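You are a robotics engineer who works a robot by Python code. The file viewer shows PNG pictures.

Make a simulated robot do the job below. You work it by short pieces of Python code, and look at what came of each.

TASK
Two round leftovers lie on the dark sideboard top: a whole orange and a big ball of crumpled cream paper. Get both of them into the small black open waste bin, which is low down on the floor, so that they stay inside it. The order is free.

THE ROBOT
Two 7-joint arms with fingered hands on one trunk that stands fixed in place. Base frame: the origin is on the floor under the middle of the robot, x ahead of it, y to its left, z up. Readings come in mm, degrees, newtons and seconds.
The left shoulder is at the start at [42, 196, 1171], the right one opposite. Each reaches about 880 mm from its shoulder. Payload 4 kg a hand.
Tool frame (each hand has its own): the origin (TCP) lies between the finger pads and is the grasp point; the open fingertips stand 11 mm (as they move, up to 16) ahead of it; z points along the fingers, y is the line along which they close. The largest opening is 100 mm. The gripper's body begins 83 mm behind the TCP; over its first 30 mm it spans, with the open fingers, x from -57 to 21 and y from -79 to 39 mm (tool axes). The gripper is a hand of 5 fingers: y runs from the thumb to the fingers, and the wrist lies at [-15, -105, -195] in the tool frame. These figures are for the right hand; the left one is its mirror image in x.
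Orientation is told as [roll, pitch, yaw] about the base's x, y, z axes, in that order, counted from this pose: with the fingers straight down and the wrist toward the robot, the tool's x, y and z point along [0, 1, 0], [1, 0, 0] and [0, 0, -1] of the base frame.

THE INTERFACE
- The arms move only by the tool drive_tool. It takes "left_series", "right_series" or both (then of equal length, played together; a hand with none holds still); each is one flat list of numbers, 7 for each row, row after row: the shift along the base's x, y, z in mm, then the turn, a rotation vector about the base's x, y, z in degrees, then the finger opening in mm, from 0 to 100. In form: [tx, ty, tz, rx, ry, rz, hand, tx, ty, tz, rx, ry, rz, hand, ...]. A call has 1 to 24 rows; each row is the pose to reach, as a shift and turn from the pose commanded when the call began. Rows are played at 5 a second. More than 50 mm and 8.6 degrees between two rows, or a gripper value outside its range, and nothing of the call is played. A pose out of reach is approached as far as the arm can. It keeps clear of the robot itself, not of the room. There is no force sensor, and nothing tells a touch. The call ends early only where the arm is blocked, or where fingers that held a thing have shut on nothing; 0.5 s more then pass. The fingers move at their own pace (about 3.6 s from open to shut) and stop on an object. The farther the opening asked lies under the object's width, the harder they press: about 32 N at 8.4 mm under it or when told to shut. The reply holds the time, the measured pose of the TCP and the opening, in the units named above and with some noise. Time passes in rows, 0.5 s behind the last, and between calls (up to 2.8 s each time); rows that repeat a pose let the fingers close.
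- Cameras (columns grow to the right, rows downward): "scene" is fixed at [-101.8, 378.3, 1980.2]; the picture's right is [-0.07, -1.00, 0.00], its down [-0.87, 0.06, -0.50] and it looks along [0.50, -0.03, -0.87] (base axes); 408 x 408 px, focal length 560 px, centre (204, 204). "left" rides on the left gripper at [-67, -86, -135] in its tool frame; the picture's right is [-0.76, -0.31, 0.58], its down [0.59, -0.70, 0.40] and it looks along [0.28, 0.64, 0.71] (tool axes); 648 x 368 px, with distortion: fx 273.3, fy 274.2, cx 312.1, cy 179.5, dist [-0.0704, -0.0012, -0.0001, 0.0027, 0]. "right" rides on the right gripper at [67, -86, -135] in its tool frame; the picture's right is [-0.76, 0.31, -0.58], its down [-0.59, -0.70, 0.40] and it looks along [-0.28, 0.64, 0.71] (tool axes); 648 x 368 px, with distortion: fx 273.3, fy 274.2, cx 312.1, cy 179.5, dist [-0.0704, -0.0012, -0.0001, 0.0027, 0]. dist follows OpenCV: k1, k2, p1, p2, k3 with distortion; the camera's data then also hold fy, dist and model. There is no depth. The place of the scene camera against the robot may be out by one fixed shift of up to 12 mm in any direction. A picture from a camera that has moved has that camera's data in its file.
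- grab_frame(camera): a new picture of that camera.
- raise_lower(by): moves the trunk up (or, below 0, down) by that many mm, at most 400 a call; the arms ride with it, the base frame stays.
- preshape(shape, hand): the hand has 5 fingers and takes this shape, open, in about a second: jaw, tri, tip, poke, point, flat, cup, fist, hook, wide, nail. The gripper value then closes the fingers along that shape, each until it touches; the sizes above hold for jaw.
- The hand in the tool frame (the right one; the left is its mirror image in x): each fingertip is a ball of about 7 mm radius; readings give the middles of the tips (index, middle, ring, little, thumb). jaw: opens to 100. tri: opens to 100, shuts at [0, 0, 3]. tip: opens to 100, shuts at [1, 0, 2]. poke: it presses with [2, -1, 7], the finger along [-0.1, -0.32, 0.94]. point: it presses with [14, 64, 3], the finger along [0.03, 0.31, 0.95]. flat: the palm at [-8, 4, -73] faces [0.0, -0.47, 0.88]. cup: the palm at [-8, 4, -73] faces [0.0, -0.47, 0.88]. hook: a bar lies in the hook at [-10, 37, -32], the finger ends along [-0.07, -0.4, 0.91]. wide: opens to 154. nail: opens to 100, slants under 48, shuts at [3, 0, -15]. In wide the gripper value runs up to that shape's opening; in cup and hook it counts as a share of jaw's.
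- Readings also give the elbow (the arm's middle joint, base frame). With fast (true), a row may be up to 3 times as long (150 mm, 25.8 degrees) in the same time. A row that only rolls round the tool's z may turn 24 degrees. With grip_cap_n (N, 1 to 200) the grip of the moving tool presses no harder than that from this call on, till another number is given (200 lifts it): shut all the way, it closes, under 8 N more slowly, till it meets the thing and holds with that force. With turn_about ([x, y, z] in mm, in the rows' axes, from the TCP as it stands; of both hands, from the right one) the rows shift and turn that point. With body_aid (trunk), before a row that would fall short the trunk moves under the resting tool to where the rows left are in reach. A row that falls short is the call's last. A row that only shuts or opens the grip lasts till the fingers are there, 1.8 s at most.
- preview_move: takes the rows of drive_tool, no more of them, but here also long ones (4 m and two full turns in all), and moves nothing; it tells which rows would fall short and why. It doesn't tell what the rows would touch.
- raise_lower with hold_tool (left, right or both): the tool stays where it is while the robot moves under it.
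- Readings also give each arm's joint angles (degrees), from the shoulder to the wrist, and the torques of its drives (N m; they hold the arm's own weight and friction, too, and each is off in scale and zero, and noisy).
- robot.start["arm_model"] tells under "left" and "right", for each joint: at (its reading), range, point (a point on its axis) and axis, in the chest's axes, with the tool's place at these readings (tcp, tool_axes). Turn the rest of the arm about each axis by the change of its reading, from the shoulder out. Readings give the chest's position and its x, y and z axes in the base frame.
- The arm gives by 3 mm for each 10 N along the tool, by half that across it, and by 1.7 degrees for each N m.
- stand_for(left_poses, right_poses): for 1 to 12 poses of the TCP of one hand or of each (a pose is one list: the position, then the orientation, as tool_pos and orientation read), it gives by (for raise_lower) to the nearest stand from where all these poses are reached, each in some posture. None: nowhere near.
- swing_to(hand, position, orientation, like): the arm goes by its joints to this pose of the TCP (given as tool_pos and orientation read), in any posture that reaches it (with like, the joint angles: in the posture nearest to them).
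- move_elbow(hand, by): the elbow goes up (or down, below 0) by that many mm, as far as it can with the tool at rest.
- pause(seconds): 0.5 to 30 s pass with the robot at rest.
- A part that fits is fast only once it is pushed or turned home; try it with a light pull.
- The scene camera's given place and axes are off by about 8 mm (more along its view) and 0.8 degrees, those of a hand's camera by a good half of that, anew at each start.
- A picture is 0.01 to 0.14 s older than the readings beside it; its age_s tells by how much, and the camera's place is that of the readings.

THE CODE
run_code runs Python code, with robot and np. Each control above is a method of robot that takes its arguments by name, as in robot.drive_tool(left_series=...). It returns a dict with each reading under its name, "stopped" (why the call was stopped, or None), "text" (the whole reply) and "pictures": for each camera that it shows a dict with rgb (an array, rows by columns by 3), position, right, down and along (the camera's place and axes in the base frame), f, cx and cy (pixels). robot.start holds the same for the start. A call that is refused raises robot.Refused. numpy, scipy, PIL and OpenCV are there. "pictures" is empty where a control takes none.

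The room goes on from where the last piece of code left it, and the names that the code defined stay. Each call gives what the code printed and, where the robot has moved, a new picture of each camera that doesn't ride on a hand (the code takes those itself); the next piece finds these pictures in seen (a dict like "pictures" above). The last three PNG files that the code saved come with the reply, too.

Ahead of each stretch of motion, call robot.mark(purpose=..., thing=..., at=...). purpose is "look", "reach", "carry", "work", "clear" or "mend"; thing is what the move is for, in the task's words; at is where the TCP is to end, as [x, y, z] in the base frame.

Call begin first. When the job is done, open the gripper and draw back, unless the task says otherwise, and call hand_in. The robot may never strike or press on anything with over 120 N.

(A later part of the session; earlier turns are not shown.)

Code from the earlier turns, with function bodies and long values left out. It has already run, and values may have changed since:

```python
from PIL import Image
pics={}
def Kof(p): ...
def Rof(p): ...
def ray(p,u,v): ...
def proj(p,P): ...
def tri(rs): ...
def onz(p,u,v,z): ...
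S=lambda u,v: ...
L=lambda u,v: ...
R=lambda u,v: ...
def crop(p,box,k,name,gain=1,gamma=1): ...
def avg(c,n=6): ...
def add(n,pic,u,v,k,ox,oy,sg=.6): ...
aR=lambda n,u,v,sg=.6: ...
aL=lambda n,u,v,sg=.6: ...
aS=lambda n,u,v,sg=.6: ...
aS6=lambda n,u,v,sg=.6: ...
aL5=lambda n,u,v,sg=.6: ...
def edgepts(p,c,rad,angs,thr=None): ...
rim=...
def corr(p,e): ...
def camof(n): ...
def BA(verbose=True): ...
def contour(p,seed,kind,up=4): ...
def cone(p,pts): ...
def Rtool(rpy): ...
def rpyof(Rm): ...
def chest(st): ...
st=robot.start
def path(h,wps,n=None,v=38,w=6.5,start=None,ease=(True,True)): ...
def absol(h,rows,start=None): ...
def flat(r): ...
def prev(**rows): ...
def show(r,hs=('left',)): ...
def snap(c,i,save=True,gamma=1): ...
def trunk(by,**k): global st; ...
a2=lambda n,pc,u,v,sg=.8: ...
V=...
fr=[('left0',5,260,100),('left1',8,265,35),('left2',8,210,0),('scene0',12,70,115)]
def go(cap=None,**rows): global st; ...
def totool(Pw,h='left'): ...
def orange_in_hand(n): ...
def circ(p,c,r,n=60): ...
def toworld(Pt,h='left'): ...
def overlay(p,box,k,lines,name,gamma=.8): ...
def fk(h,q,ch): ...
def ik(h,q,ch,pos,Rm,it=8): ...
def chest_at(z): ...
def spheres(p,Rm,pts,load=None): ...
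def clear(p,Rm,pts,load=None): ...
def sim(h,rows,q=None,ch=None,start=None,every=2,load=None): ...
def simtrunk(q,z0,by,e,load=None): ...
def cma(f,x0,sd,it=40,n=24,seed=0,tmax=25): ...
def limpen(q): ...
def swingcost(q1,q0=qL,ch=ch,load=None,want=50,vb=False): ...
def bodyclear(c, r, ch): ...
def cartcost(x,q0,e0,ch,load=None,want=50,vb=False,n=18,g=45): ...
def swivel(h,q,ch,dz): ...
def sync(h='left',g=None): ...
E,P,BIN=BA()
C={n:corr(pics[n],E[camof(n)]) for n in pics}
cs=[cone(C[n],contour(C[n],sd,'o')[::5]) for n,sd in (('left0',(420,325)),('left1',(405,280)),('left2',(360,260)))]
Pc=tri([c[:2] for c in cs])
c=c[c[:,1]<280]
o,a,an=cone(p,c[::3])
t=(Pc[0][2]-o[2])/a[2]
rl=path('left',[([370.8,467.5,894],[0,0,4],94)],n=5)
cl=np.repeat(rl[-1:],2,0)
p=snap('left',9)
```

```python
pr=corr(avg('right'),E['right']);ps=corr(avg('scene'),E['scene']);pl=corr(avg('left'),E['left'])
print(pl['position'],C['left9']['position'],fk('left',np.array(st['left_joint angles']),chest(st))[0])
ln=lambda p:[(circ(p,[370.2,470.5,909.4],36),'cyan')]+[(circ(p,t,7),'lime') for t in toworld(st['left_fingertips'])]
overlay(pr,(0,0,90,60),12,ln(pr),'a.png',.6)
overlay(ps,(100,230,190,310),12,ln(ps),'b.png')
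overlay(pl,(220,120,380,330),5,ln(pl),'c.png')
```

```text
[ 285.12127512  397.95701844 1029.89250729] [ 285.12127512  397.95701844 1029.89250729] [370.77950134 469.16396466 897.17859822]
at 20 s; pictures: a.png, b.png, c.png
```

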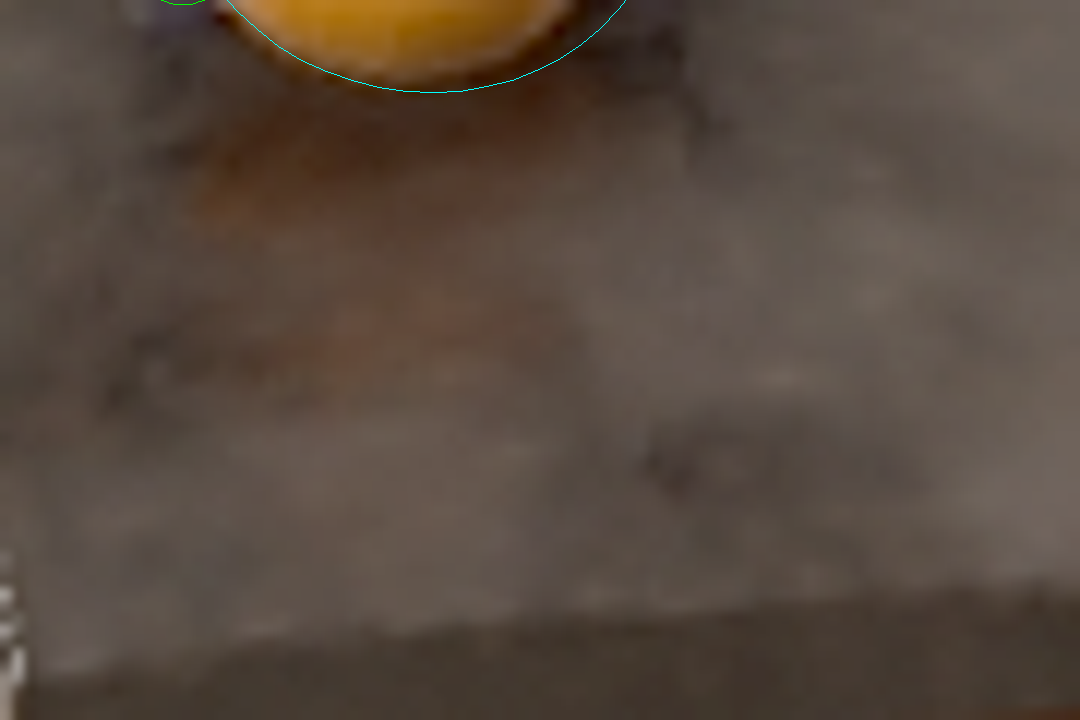

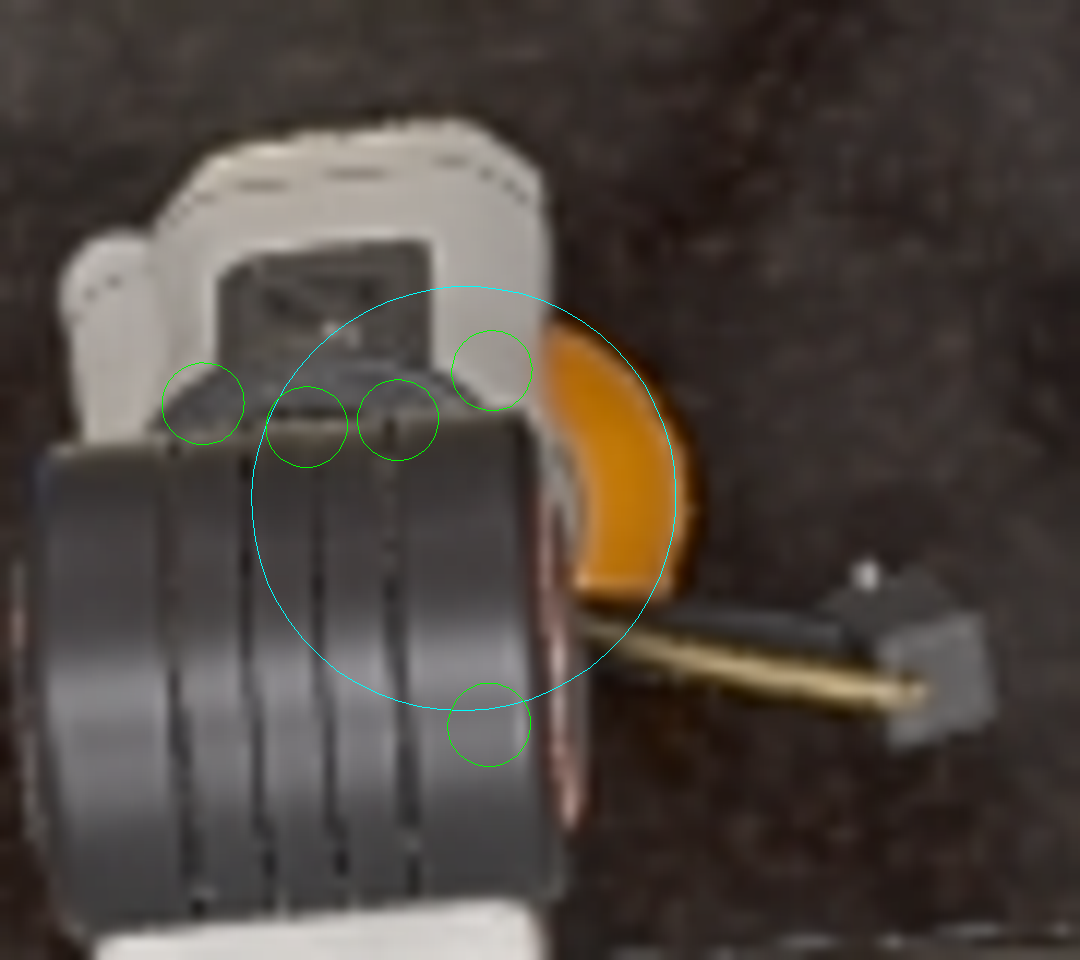

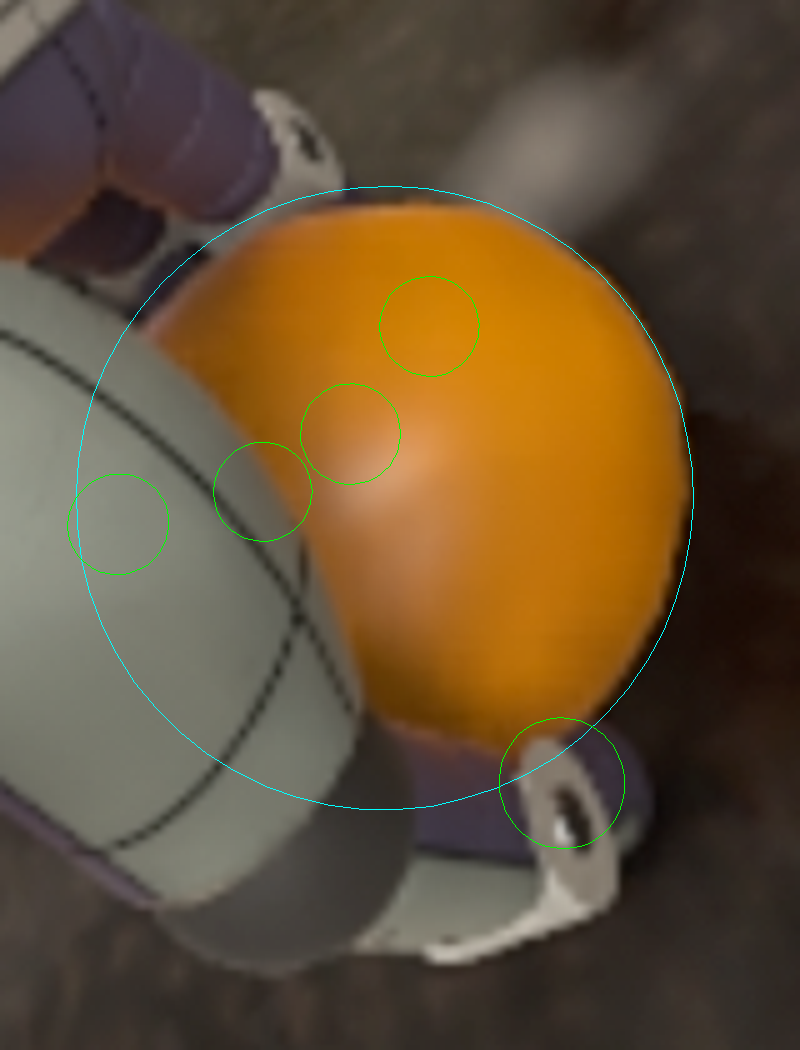

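```python
robot.mark(purpose='carry',thing='orange',at=[565,128,295])
rl=path('left',[([372,466,920],[-1,-1,3],0),([385,440,950],[-5,-3,0],0)],n=7);rl[:,6]=0
go(left=rl)
p=snap('left',10,False);orange_in_hand('left10')
def side(ns,name='a.png',box=(220,130,380,330),k=4):
    ims=[Image.fromarray(pics[n]['rgb']).crop(box) for n in ns];w,h=ims[0].size
    im=Image.new('RGB',(w*k*len(ns),h*k))
    for i,x in enumerate(ims): im.paste(x.resize((w*k,h*k),Image.BICUBIC),(i*w*k,0))
    im.save(name)
side(['left9','left10'])
```

```text
t 22.0 stopped None chest [23.6, 0.8, 1171.7] [0.9972, 0.0001, -0.0751] [-369.0, 378.0]
left {'tool_pos': [385.3, 442.3, 950.6], 'orientation': [-4.8, -2.8, 0.0], 'finger_gap': 44.9, 'shape': 'jaw', 'fingertips': [[-5.8, 32.1, 4.6], [10.8, 23.3, 3.7], [26.8, 21.1, 0.3], [42.7, 22.9, -10.6], [-0.4, -34.4, 2.6]], 'joint angles': [-9.7, 47.2, 41.9, 125.1, 63.2, -88.3, 5.7], 'joint torques': [6.37, 16.69, 8.13, 2.96, 0.0, 1.29, 0.2], 'elbow': [8.9, 463.1, 952.1]}
[394.  444.9 952.1] [ 2.5  8.7 -1.3] 0.11142238035879705
at 22 s; pictures: scene, a.png
```

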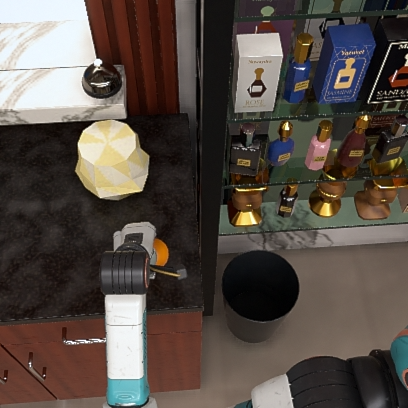

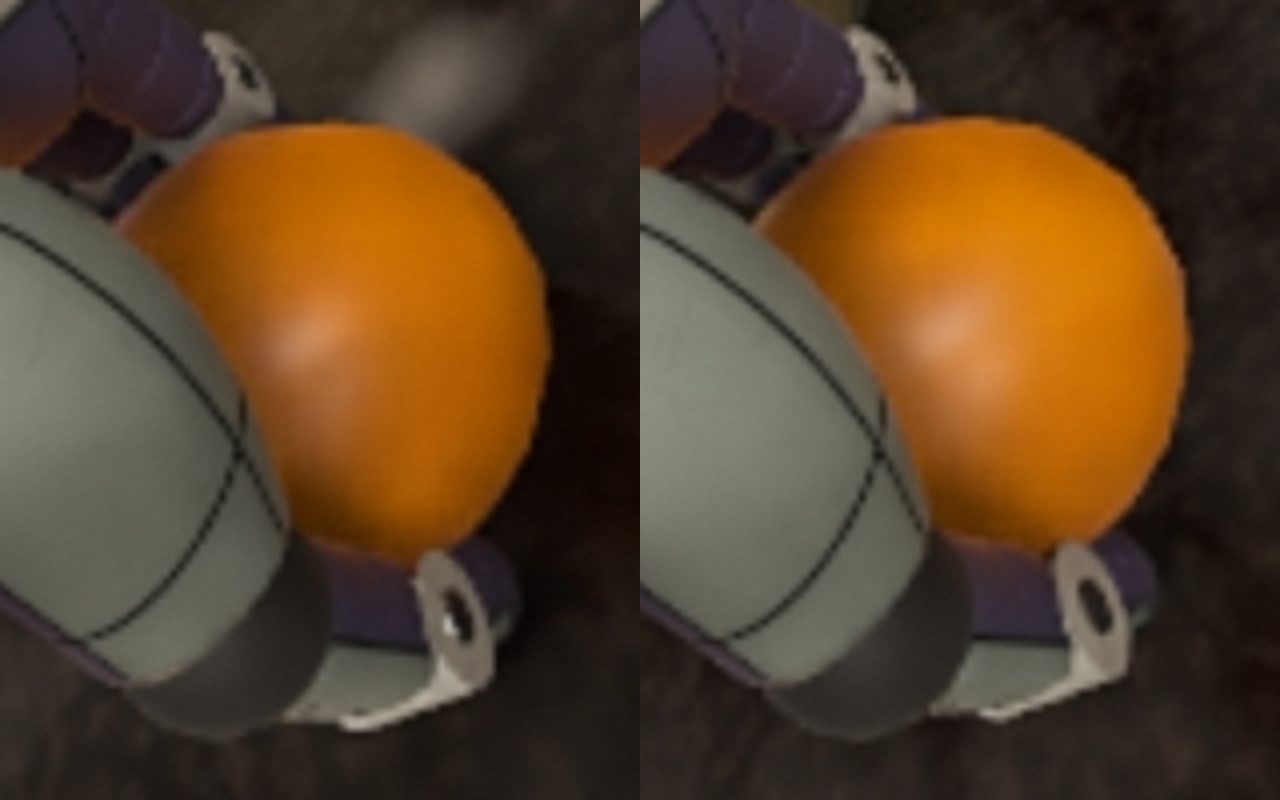

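```python
p=snap('left',11,False);orange_in_hand('left11');side(['left10','left11'])
W=[([415,305,950],[-14,-6,-7],0),([398,190,850],[-18,-5,-10],0),([405,120,710],[-14,-5,-6],0),([465,112,590],[-8,-5,0],0)]
rl=path('left',W,n=23);q,e,_=sim('left',rl,every=3);prev(left=rl)
```

```text
[393.7 444.7 952.4] [ 2.3  8.5 -1.6] 0.1096389400730983
0 [389. 430. 950.] [-6. -3. -1.] q [ -9.  47.  41. 126.  64. -88.   7.] e 0 elb [ 14. 460. 950.] clr 54 (20, 'side')
3 [410. 353. 950.] [-11.  -5.  -5.] q [ -4.  46.  30. 130.  64. -85.  14.] e 1 elb [ 37. 454. 941.] clr 52 (20, 'side')
6 [413. 280. 944.] [-15.  -6.  -8.] q [  0.  44.  20. 135.  61. -84.  21.] e 1 elb [ 55. 442. 928.] clr 67 (19, 'side')
9 [401. 215. 884.] [-18.  -5. -10.] q [ -4.  37.   9. 137.  50. -78.  22.] e 0 elb [ 35. 406. 897.] clr 72 (15, 'side')
12 [399. 166. 815.] [-18.  -5. -10.] q [ -7.  29.  -2. 134.  36. -71.  20.] e 0 elb [ 15. 363. 870.] clr 72 (8, 'side')
15 [403. 127. 739.] [-15.  -5.  -7.] q [ -9.  21. -11. 125.  20. -62.  19.] e 0 elb [ -2. 314. 850.] clr 87 (9, 'side')
18 [419. 115. 664.] [-12.  -5.  -4.] q [ -8.  15. -15. 112.  10. -53.  19.] e 0 elb [ -1. 277. 838.] clr 94 (19, 'rack')
21 [460. 112. 597.] [-8. -5. -0.] q [ -2.   8. -15.  95.   1. -44.  20.] e 0 elb [ 35. 237. 828.] clr 60 (18, 'rack')
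22 [465. 112. 590.] [-8. -5.  0.] q [ -1.   7. -15.  92.   0. -43.  20.] e 0 elb [ 40. 233. 828.] clr 58 (18, 'rack')
every row is in reach
left fingertips at the last pose, as now bent (base frame): [[498.0, 106.0, 589.0], [490.0, 123.0, 587.0], [487.0, 139.0, 587.0], [488.0, 157.0, 596.0], [432.0, 111.0, 584.0]]
at 22 s; pictures: scene, a.png
```

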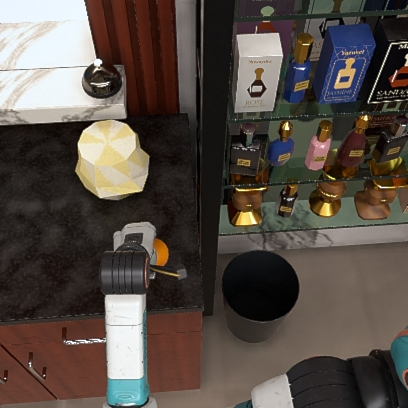

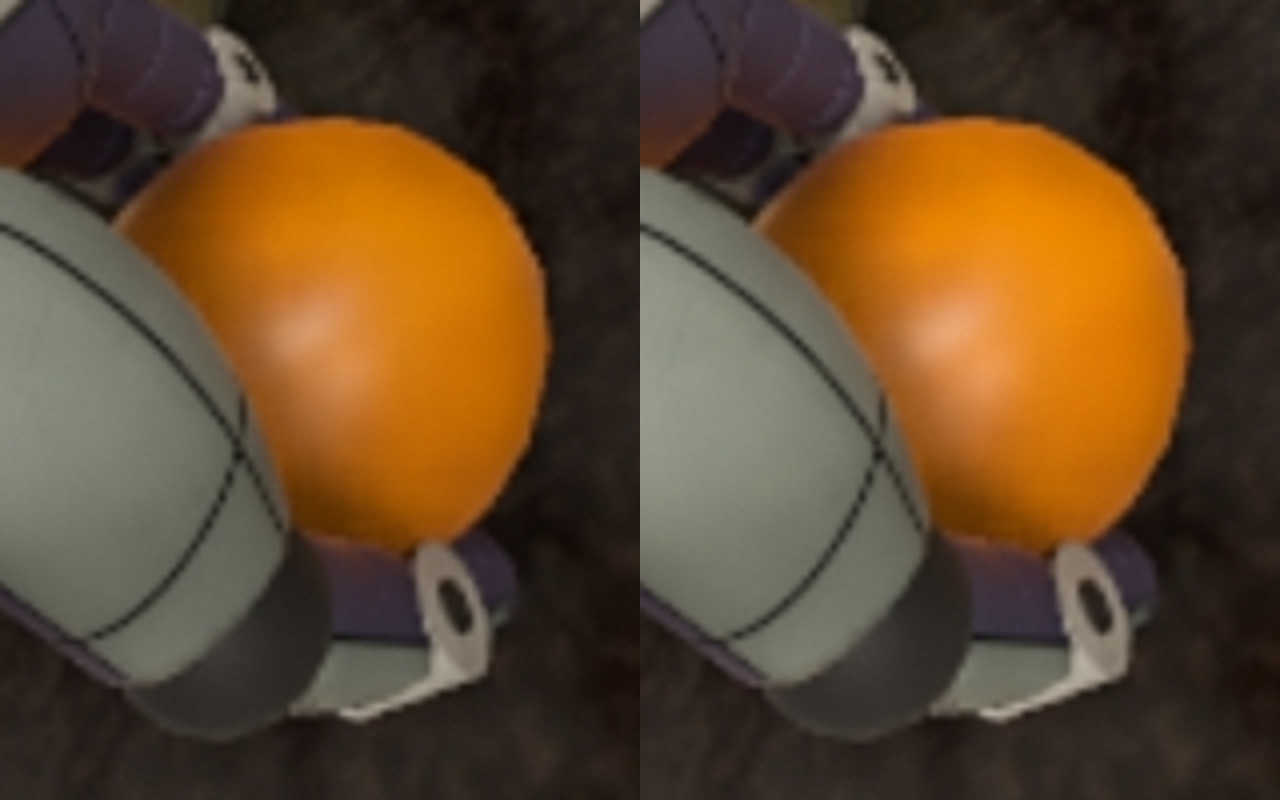

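```python
go(left=rl)
snap('left',12,gamma=.7);snap('right',12,gamma=.7);side(['left11','left12'])
```

```text
t 27.1 stopped None chest [23.5, 0.6, 1172.2] [0.9972, 0.0001, -0.0747] [-369.0, 378.0]
left {'tool_pos': [467.2, 114.9, 589.2], 'orientation': [-8.2, -5.2, -0.2], 'finger_gap': 45.0, 'shape': 'jaw', 'fingertips': [[-5.8, 32.1, 4.6], [10.8, 23.3, 3.7], [26.8, 21.1, 0.3], [42.7, 22.9, -10.6], [-0.4, -34.4, 2.6]], 'joint angles': [0.5, 12.2, -19.8, 91.9, 0.0, -42.2, 27.0], 'joint torques': [7.49, 2.22, 3.76, 6.21, -0.33, 1.43, 0.24], 'elbow': [49.1, 257.9, 834.2]}
at 27 s; pictures: scene, left12.png, right12.png, a.png
```

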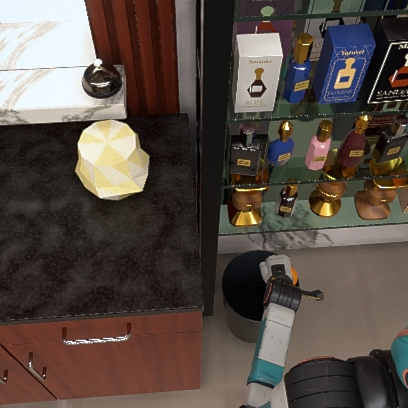

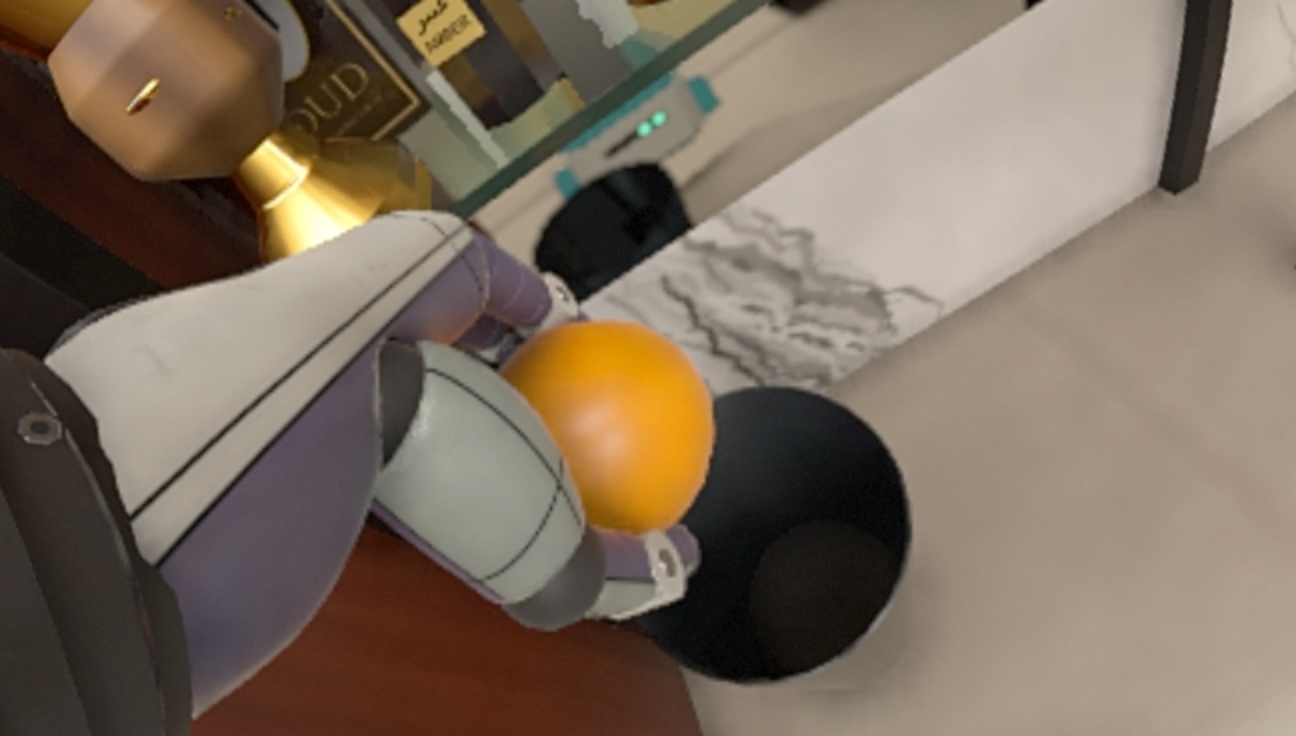

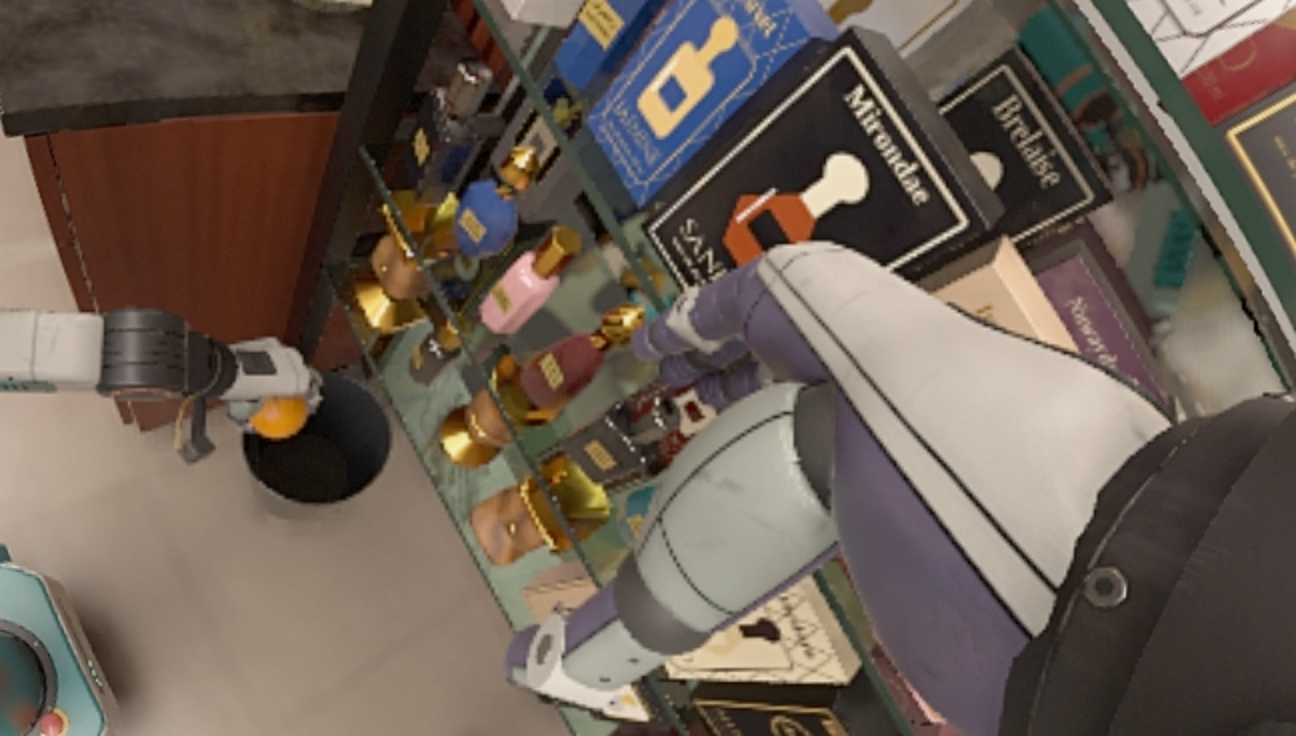

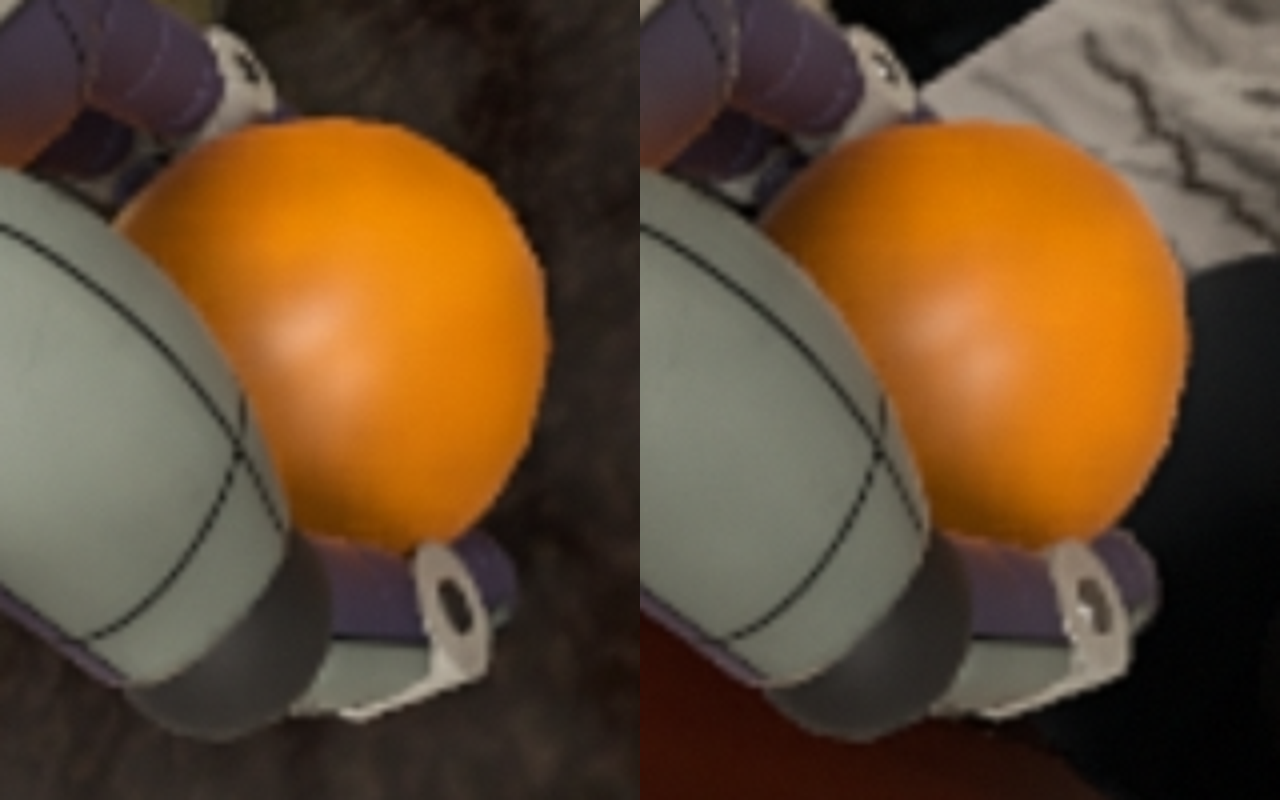

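```python
pts=np.array([(720,396),(773,387),(830,399),(880,440),(905,490),(911,535),(900,585),(870,630),(825,667),(760,684),(700,673),(660,648)])/2-.5
rim['left12']=pts
E,P,BIN=BA(False);C={n:corr(pics[n],E[camof(n)]) for n in pics};print(BIN,E['left'],P['sh1'],P['near'])
if abs(BIN[2]-297)<15:
    trunk(-210)
    snap('left',13,gamma=.7);snap('right',13,gamma=.7)
```

```text
[567.92925085 133.46812737 299.11035018 123.2410129 ] [ 0.63897478  4.90578996 -1.39034599 -0.14232102  0.05131106  0.23548684] [583.89233697 277.21142594 636.8113803 ] [296.63339746 343.25679946 878.56451228]
t 30.3 stopped None chest [78.1, 0.6, 961.9] [0.9651, 0.0001, -0.262] [-159.0, 588.0]
left {'tool_pos': [465.4, 113.2, 380.9], 'orientation': [-8.2, -4.7, 0.3], 'finger_gap': 44.3, 'shape': 'jaw', 'fingertips': [[-5.8, 32.1, 4.6], [11.6, 24.3, 5.5], [26.8, 21.1, 0.3], [42.7, 22.9, -10.6], [-0.4, -34.4, 2.6]], 'joint angles': [0.6, 6.6, -13.0, 100.9, -1.5, -43.0, 18.8], 'joint torques': [5.07, 1.18, 2.09, 6.17, -0.17, 1.43, 0.12], 'elbow': [40.5, 228.2, 618.0]}
right {'tool_pos': [420.3, -114.9, 992.8], 'orientation': [0.2, 0.0, 30.0], 'finger_gap': 100.0, 'shape': 'jaw', 'fingertips': [[5.7, 55.4, 0.0], [-11.1, 57.4, 4.1], [-28.0, 56.8, 0.1], [-43.8, 53.0, -20.6], [-0.3, -57.7, 3.1]], 'joint angles': [104.4, 43.6, -36.9, 130.7, -86.9, 109.1, -127.3], 'joint torques': [16.96, 0.71, 3.79, -1.86, -0.69, -0.9, 0.08], 'elbow': [357.3, -419.4, 977.4]}
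at 30 s; pictures: scene, left13.png, right13.png
```

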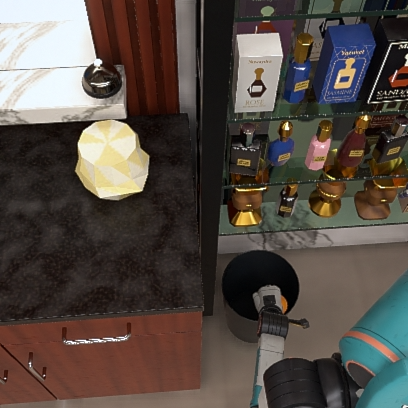

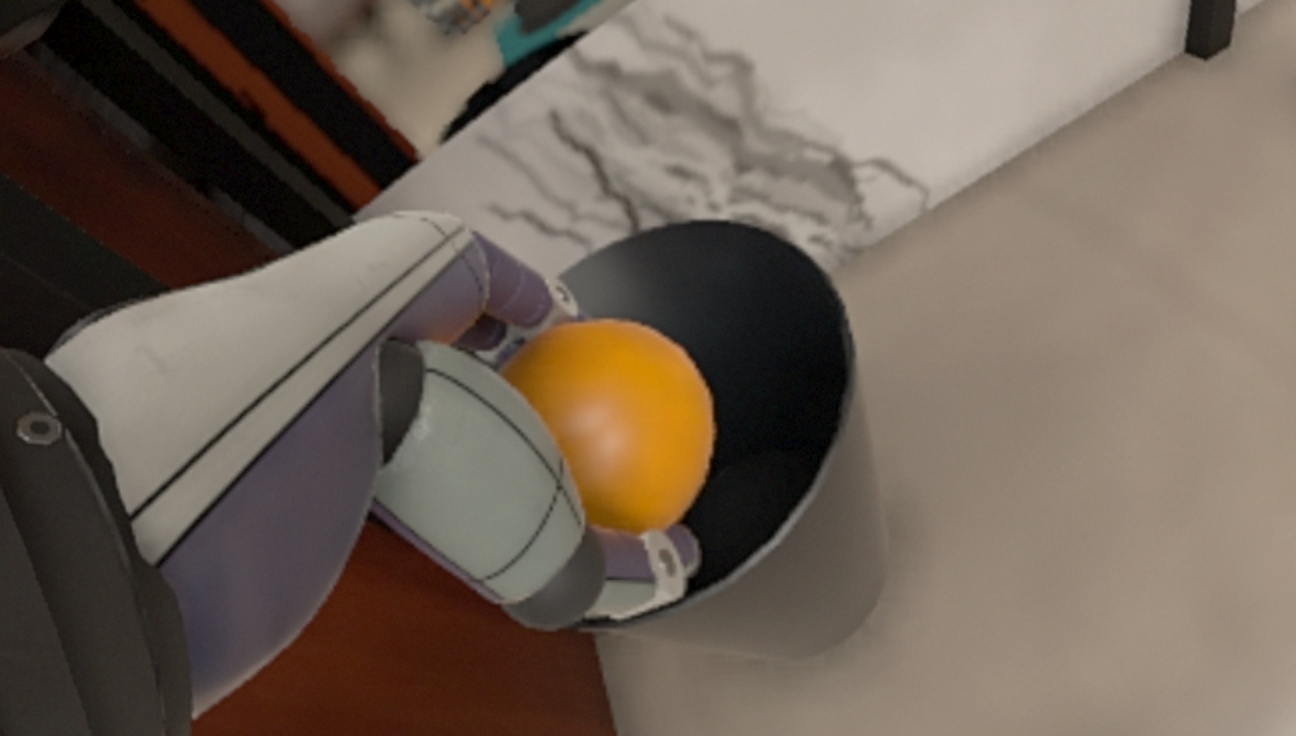

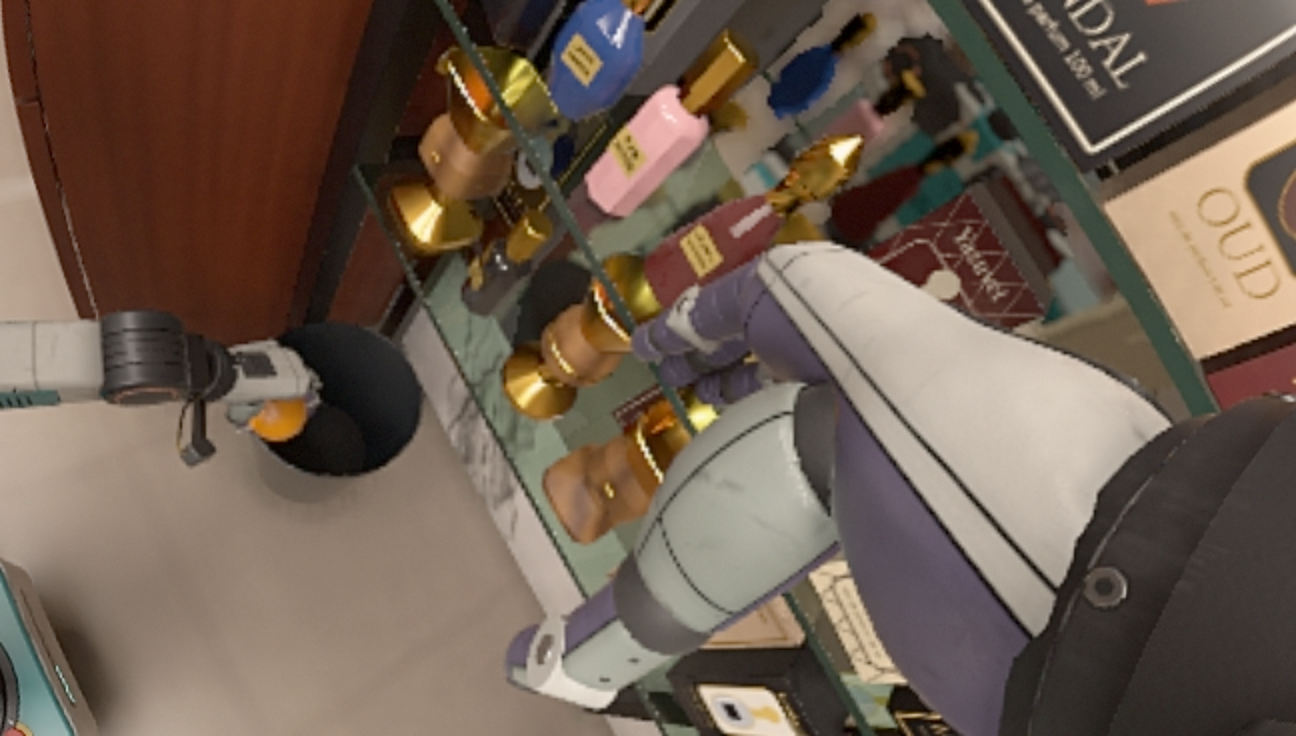

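```python
def rimline(p):
    t=np.linspace(0,2*np.pi,80);return proj(p,np.c_[BIN[0]+BIN[3]*np.cos(t),BIN[1]+BIN[3]*np.sin(t),BIN[2]+0*t])
overlay(C['left13'],(220,80,480,350),4,[(rimline(C['left13']),'cyan')],'a.png')
rl=path('left',[([545,128,352],[-4,-2,0],0),([568,133,300],[-1,0,0],0),([570,133,250],[0,0,0],0)],n=10);sim('left',rl);prev(left=rl)
```

```text
0 [476. 115. 381.] [-8. -4.  0.] q [  2.   7. -13. 100.  -1. -44.  19.] e 0 elb [ 51. 229. 617.] clr 114 (17, 'post')
2 [519. 123. 369.] [-6. -3.  0.] q [ 10.   6. -13.  91.  -1. -45.  18.] e 1 elb [ 98. 227. 614.] clr 93 (17, 'post')
4 [551. 129. 344.] [-3. -2. -0.] q [ 17.   5. -13.  80.  -2. -43.  17.] e 1 elb [139. 219. 616.] clr 80 (15, 'post')
6 [568. 133. 298.] [-1.  0. -0.] q [ 24.   3. -13.  64.  -6. -35.  18.] e 0 elb [177. 206. 622.] clr 79 (15, 'post')
8 [570. 133. 257.] [-0.  0. -0.] q [ 28.   0. -12.  49. -10. -26.  21.] e 0 elb [204. 193. 630.] clr 80 (15, 'post')
9 [570. 133. 250.] [-0.  0. -0.] q [ 29.  -0. -12.  46. -11. -24.  21.] e 0 elb [210. 190. 632.] clr 80 (15, 'post')
every row is in reach
left fingertips at the last pose, as now bent (base frame): [[602.0, 126.0, 245.0], [594.0, 143.0, 245.0], [591.0, 159.0, 248.0], [593.0, 175.0, 260.0], [536.0, 132.0, 245.0]]
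at 30 s; pictures: scene, a.png
```

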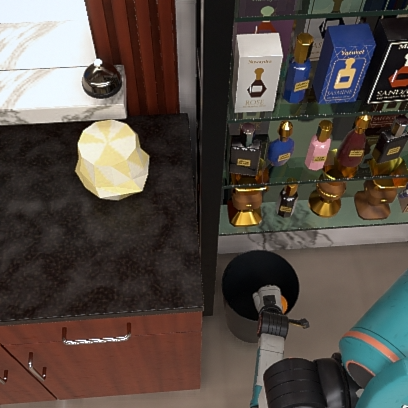

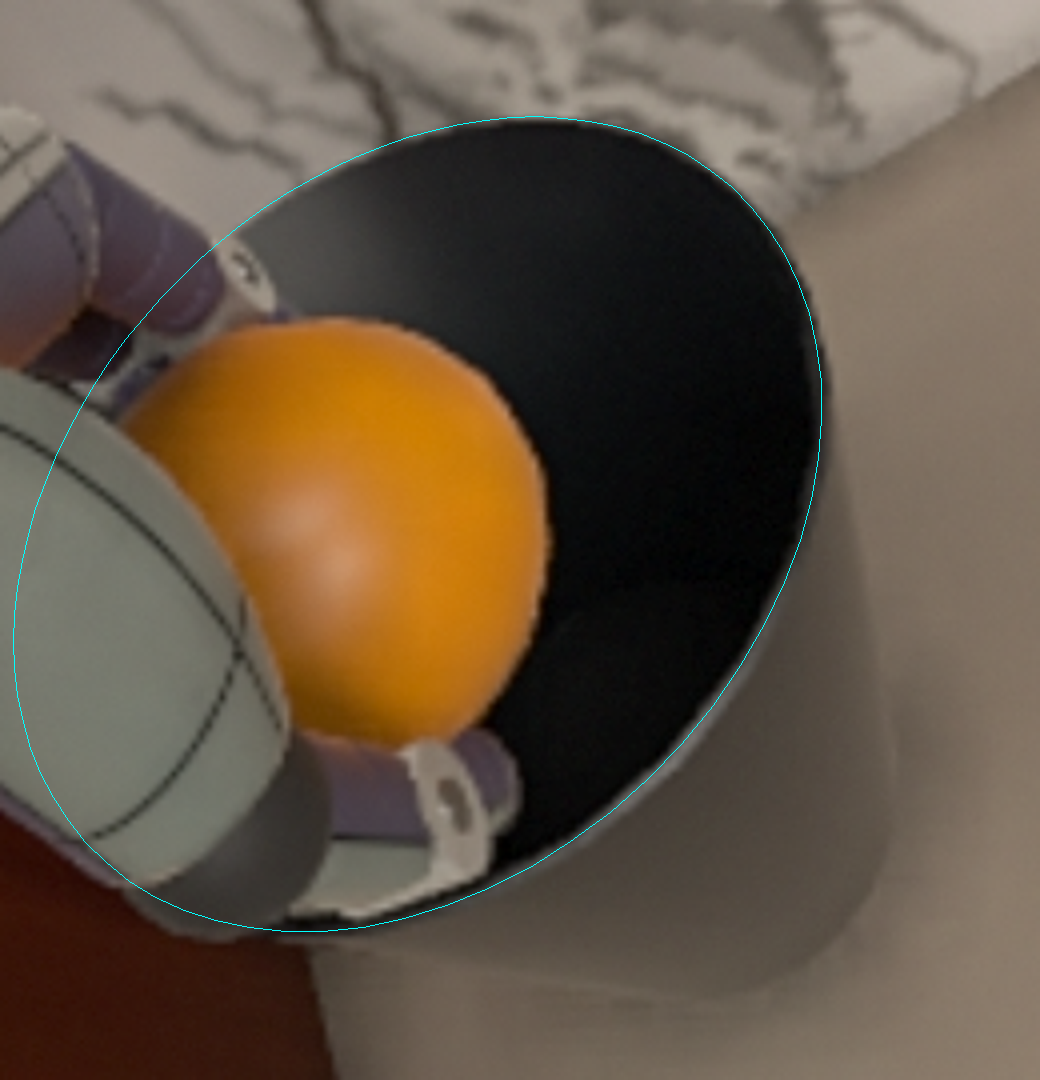

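```python
robot.mark(purpose='carry',thing='orange',at=[570,133,250])
go(left=rl)
if not st['stopped'] and np.linalg.norm(np.array(st['left_tool_pos'])-[570,133,250])<20:
    robot.mark(purpose='clear',thing='orange',at=[570,133,250])
    go(left=np.array([[0,0,0,0,0,0,95.]]))
snap('left',14,gamma=.7);snap('right',14,gamma=.7);
```

```text
t 32.7 stopped None chest [78.1, 0.5, 961.9] [0.9651, 0.0001, -0.262] [-159.0, 588.0]
left {'tool_pos': [568.9, 132.9, 248.2], 'orientation': [-0.1, -0.1, -0.6], 'finger_gap': 44.3, 'shape': 'jaw', 'fingertips': [[-6.7, 32.2, 3.3], [11.6, 24.3, 5.5], [26.8, 21.1, 0.3], [42.7, 22.9, -10.6], [-0.1, -33.2, 3.0]], 'joint angles': [31.0, 5.2, -25.5, 45.6, -10.3, -24.4, 34.6], 'joint torques': [12.91, 2.14, 2.88, 4.9, -0.19, 0.97, 0.18], 'elbow': [218.8, 213.5, 633.5]}
t 34.8 stopped None chest [77.9, 0.5, 962.0] [0.9651, 0.0001, -0.2617] [-159.0, 588.0]
left {'tool_pos': [568.6, 133.3, 248.0], 'orientation': [0.0, -0.1, -0.6], 'finger_gap': 96.1, 'shape': 'jaw', 'fingertips': [[-5.8, 53.9, 0.3], [11.2, 53.7, 3.6], [28.0, 54.7, 0.9], [42.4, 51.9, -20.8], [0.4, -56.5, 3.0]], 'joint angles': [31.0, 5.2, -25.5, 45.6, -10.3, -24.4, 34.6], 'joint torques': [12.12, 1.48, 2.81, 4.61, -0.26, 0.85, 0.11], 'elbow': [218.8, 213.5, 633.5]}
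at 35 s; pictures: scene, left14.png, right14.png
```

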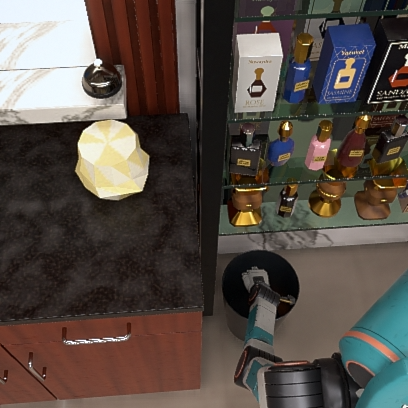

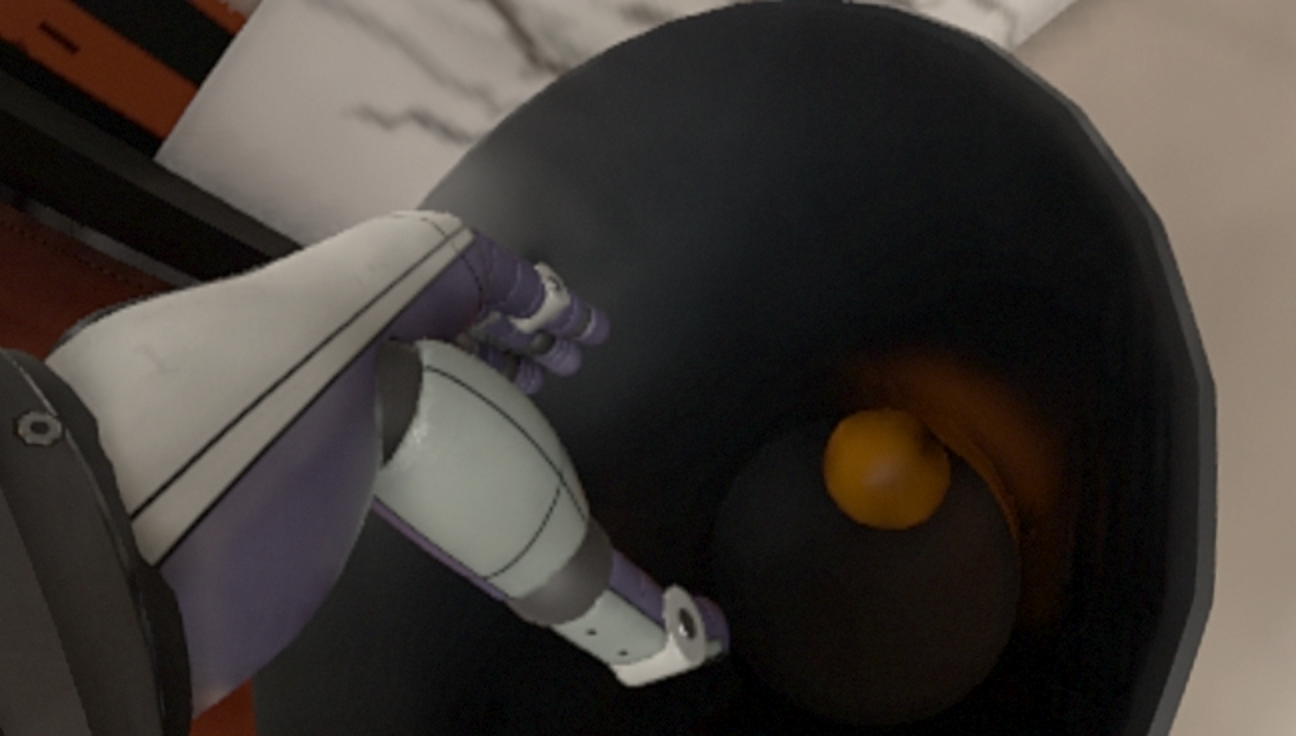

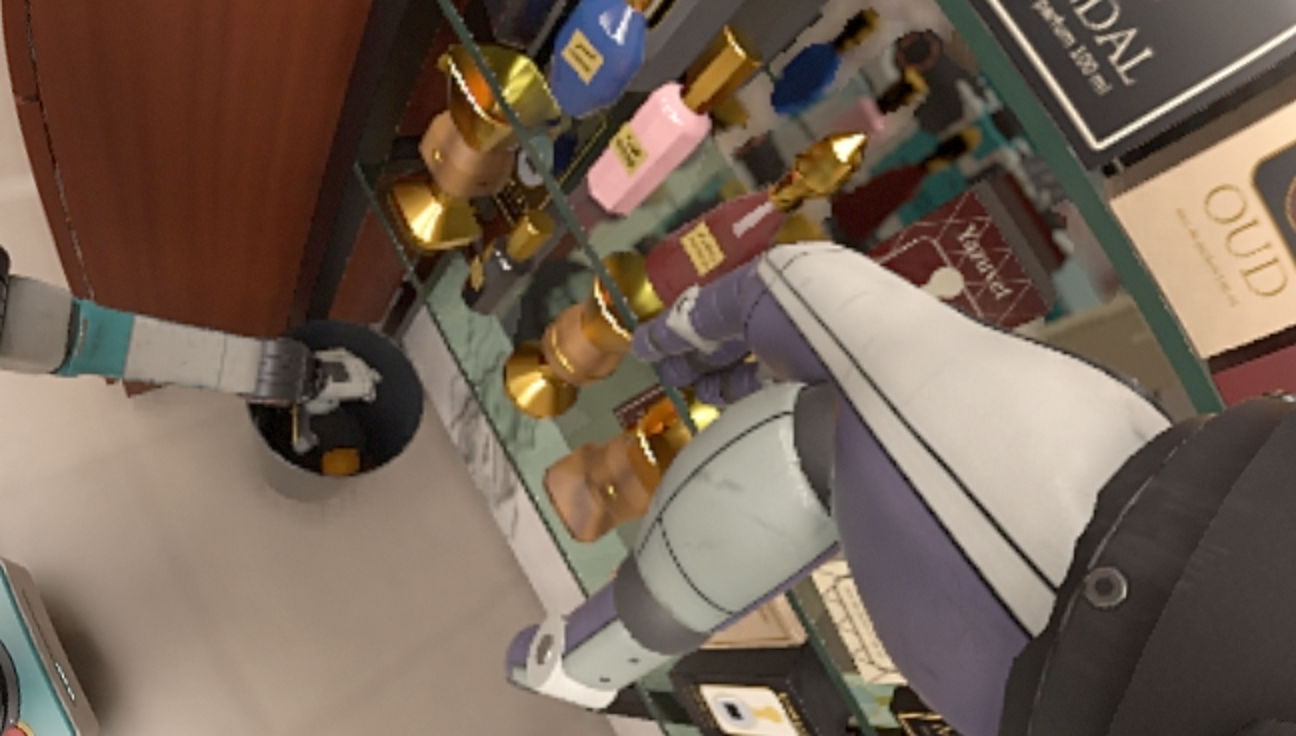

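```python
p=C['left14']
def tp(u,v,x):
    o,d=ray(p,u/2-.5,v/2-.5);o2=totool(o);d2=totool(o+d)-o2;return (o2+d2*(x-o2[0])/d2[0]).round(0)
crop(pics['left5'],(170,90,390,350),5,'a.png',gamma=.6)
crop(pics['left1'],(170,90,390,350),5,'b.png',gamma=.6)
crop(pics['right12'],(70,140,190,245),10,'c.png',gamma=.7)
for n,u,v,x in (('tip',590,322,-6),('pip side',558,292,-14),('mcp',470,255,-14),('thumb tip',712,625,0),('thumb dip',685,625,-9),('thumb j',560,580,-14)):print(n,tp(u,v,x))
VB={}
for n,l in V.items():
    VB[n]=tri([ray(C[f[0]],q[0]/f[1]+f[2]-.5,q[1]/f[1]+f[3]-.5) for q,f in zip(l,fr) if q])[0]
zt=np.mean([VB[k][2] for k in VB if k[0]=='t'])
for n,q in (('t5',(97,350)),('t6',(162,190)),('t7',(305,88)),('t8',(500,55))):
    VB[n]=onz(C['scene0'],q[0]/12+69.5,q[1]/12+114.5,zt)
bc=np.mean([VB[k] for k in VB if k[0]=='t'],0);print(bc)
for k,v in VB.items():d=v-bc;print(k,round(np.degrees(np.arctan2(d[1],d[0]))),round(np.hypot(*d[:2])),v[2])
```

```text
tip [-6. 54. -2.]
pip side [-14.  40. -34.]
mcp [-14.  25. -71.]
thumb tip [  0. -54.  10.]
thumb dip [ -9. -59. -23.]
thumb j [-14. -56. -67.]
[ 623.5         522.12727273 1016.21818182]
pole -84 1 1018.1
t1 -139 62 1015.9
t2 -172 62 1016.3
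t3 154 61 1016.0
t4 122 61 1014.2
t5 91 61 1016.4
t0 -109 63 1019.9
t-1 -72 62 1014.0
t-2 -41 62 1016.5
m-1 -71 69 962.6
m0 -108 74 943.6
m1 -139 69 950.3
m2 -174 72 955.0
m3 153 74 951.4
m4 122 74 975.4
b-1 -66 89 912.4
b0 -98 78 907.3
b1 -133 87 912.4
b2 -167 83 935.6
b3 161 83 924.1
b4 125 76 918.3
b5 91 85 928.1
f2 -173 62 880.6
t6 56 61 1016.4
t7 25 61 1016.4
t8 -8 61 1016.4
at 35 s; pictures: a.png, b.png, c.png
```

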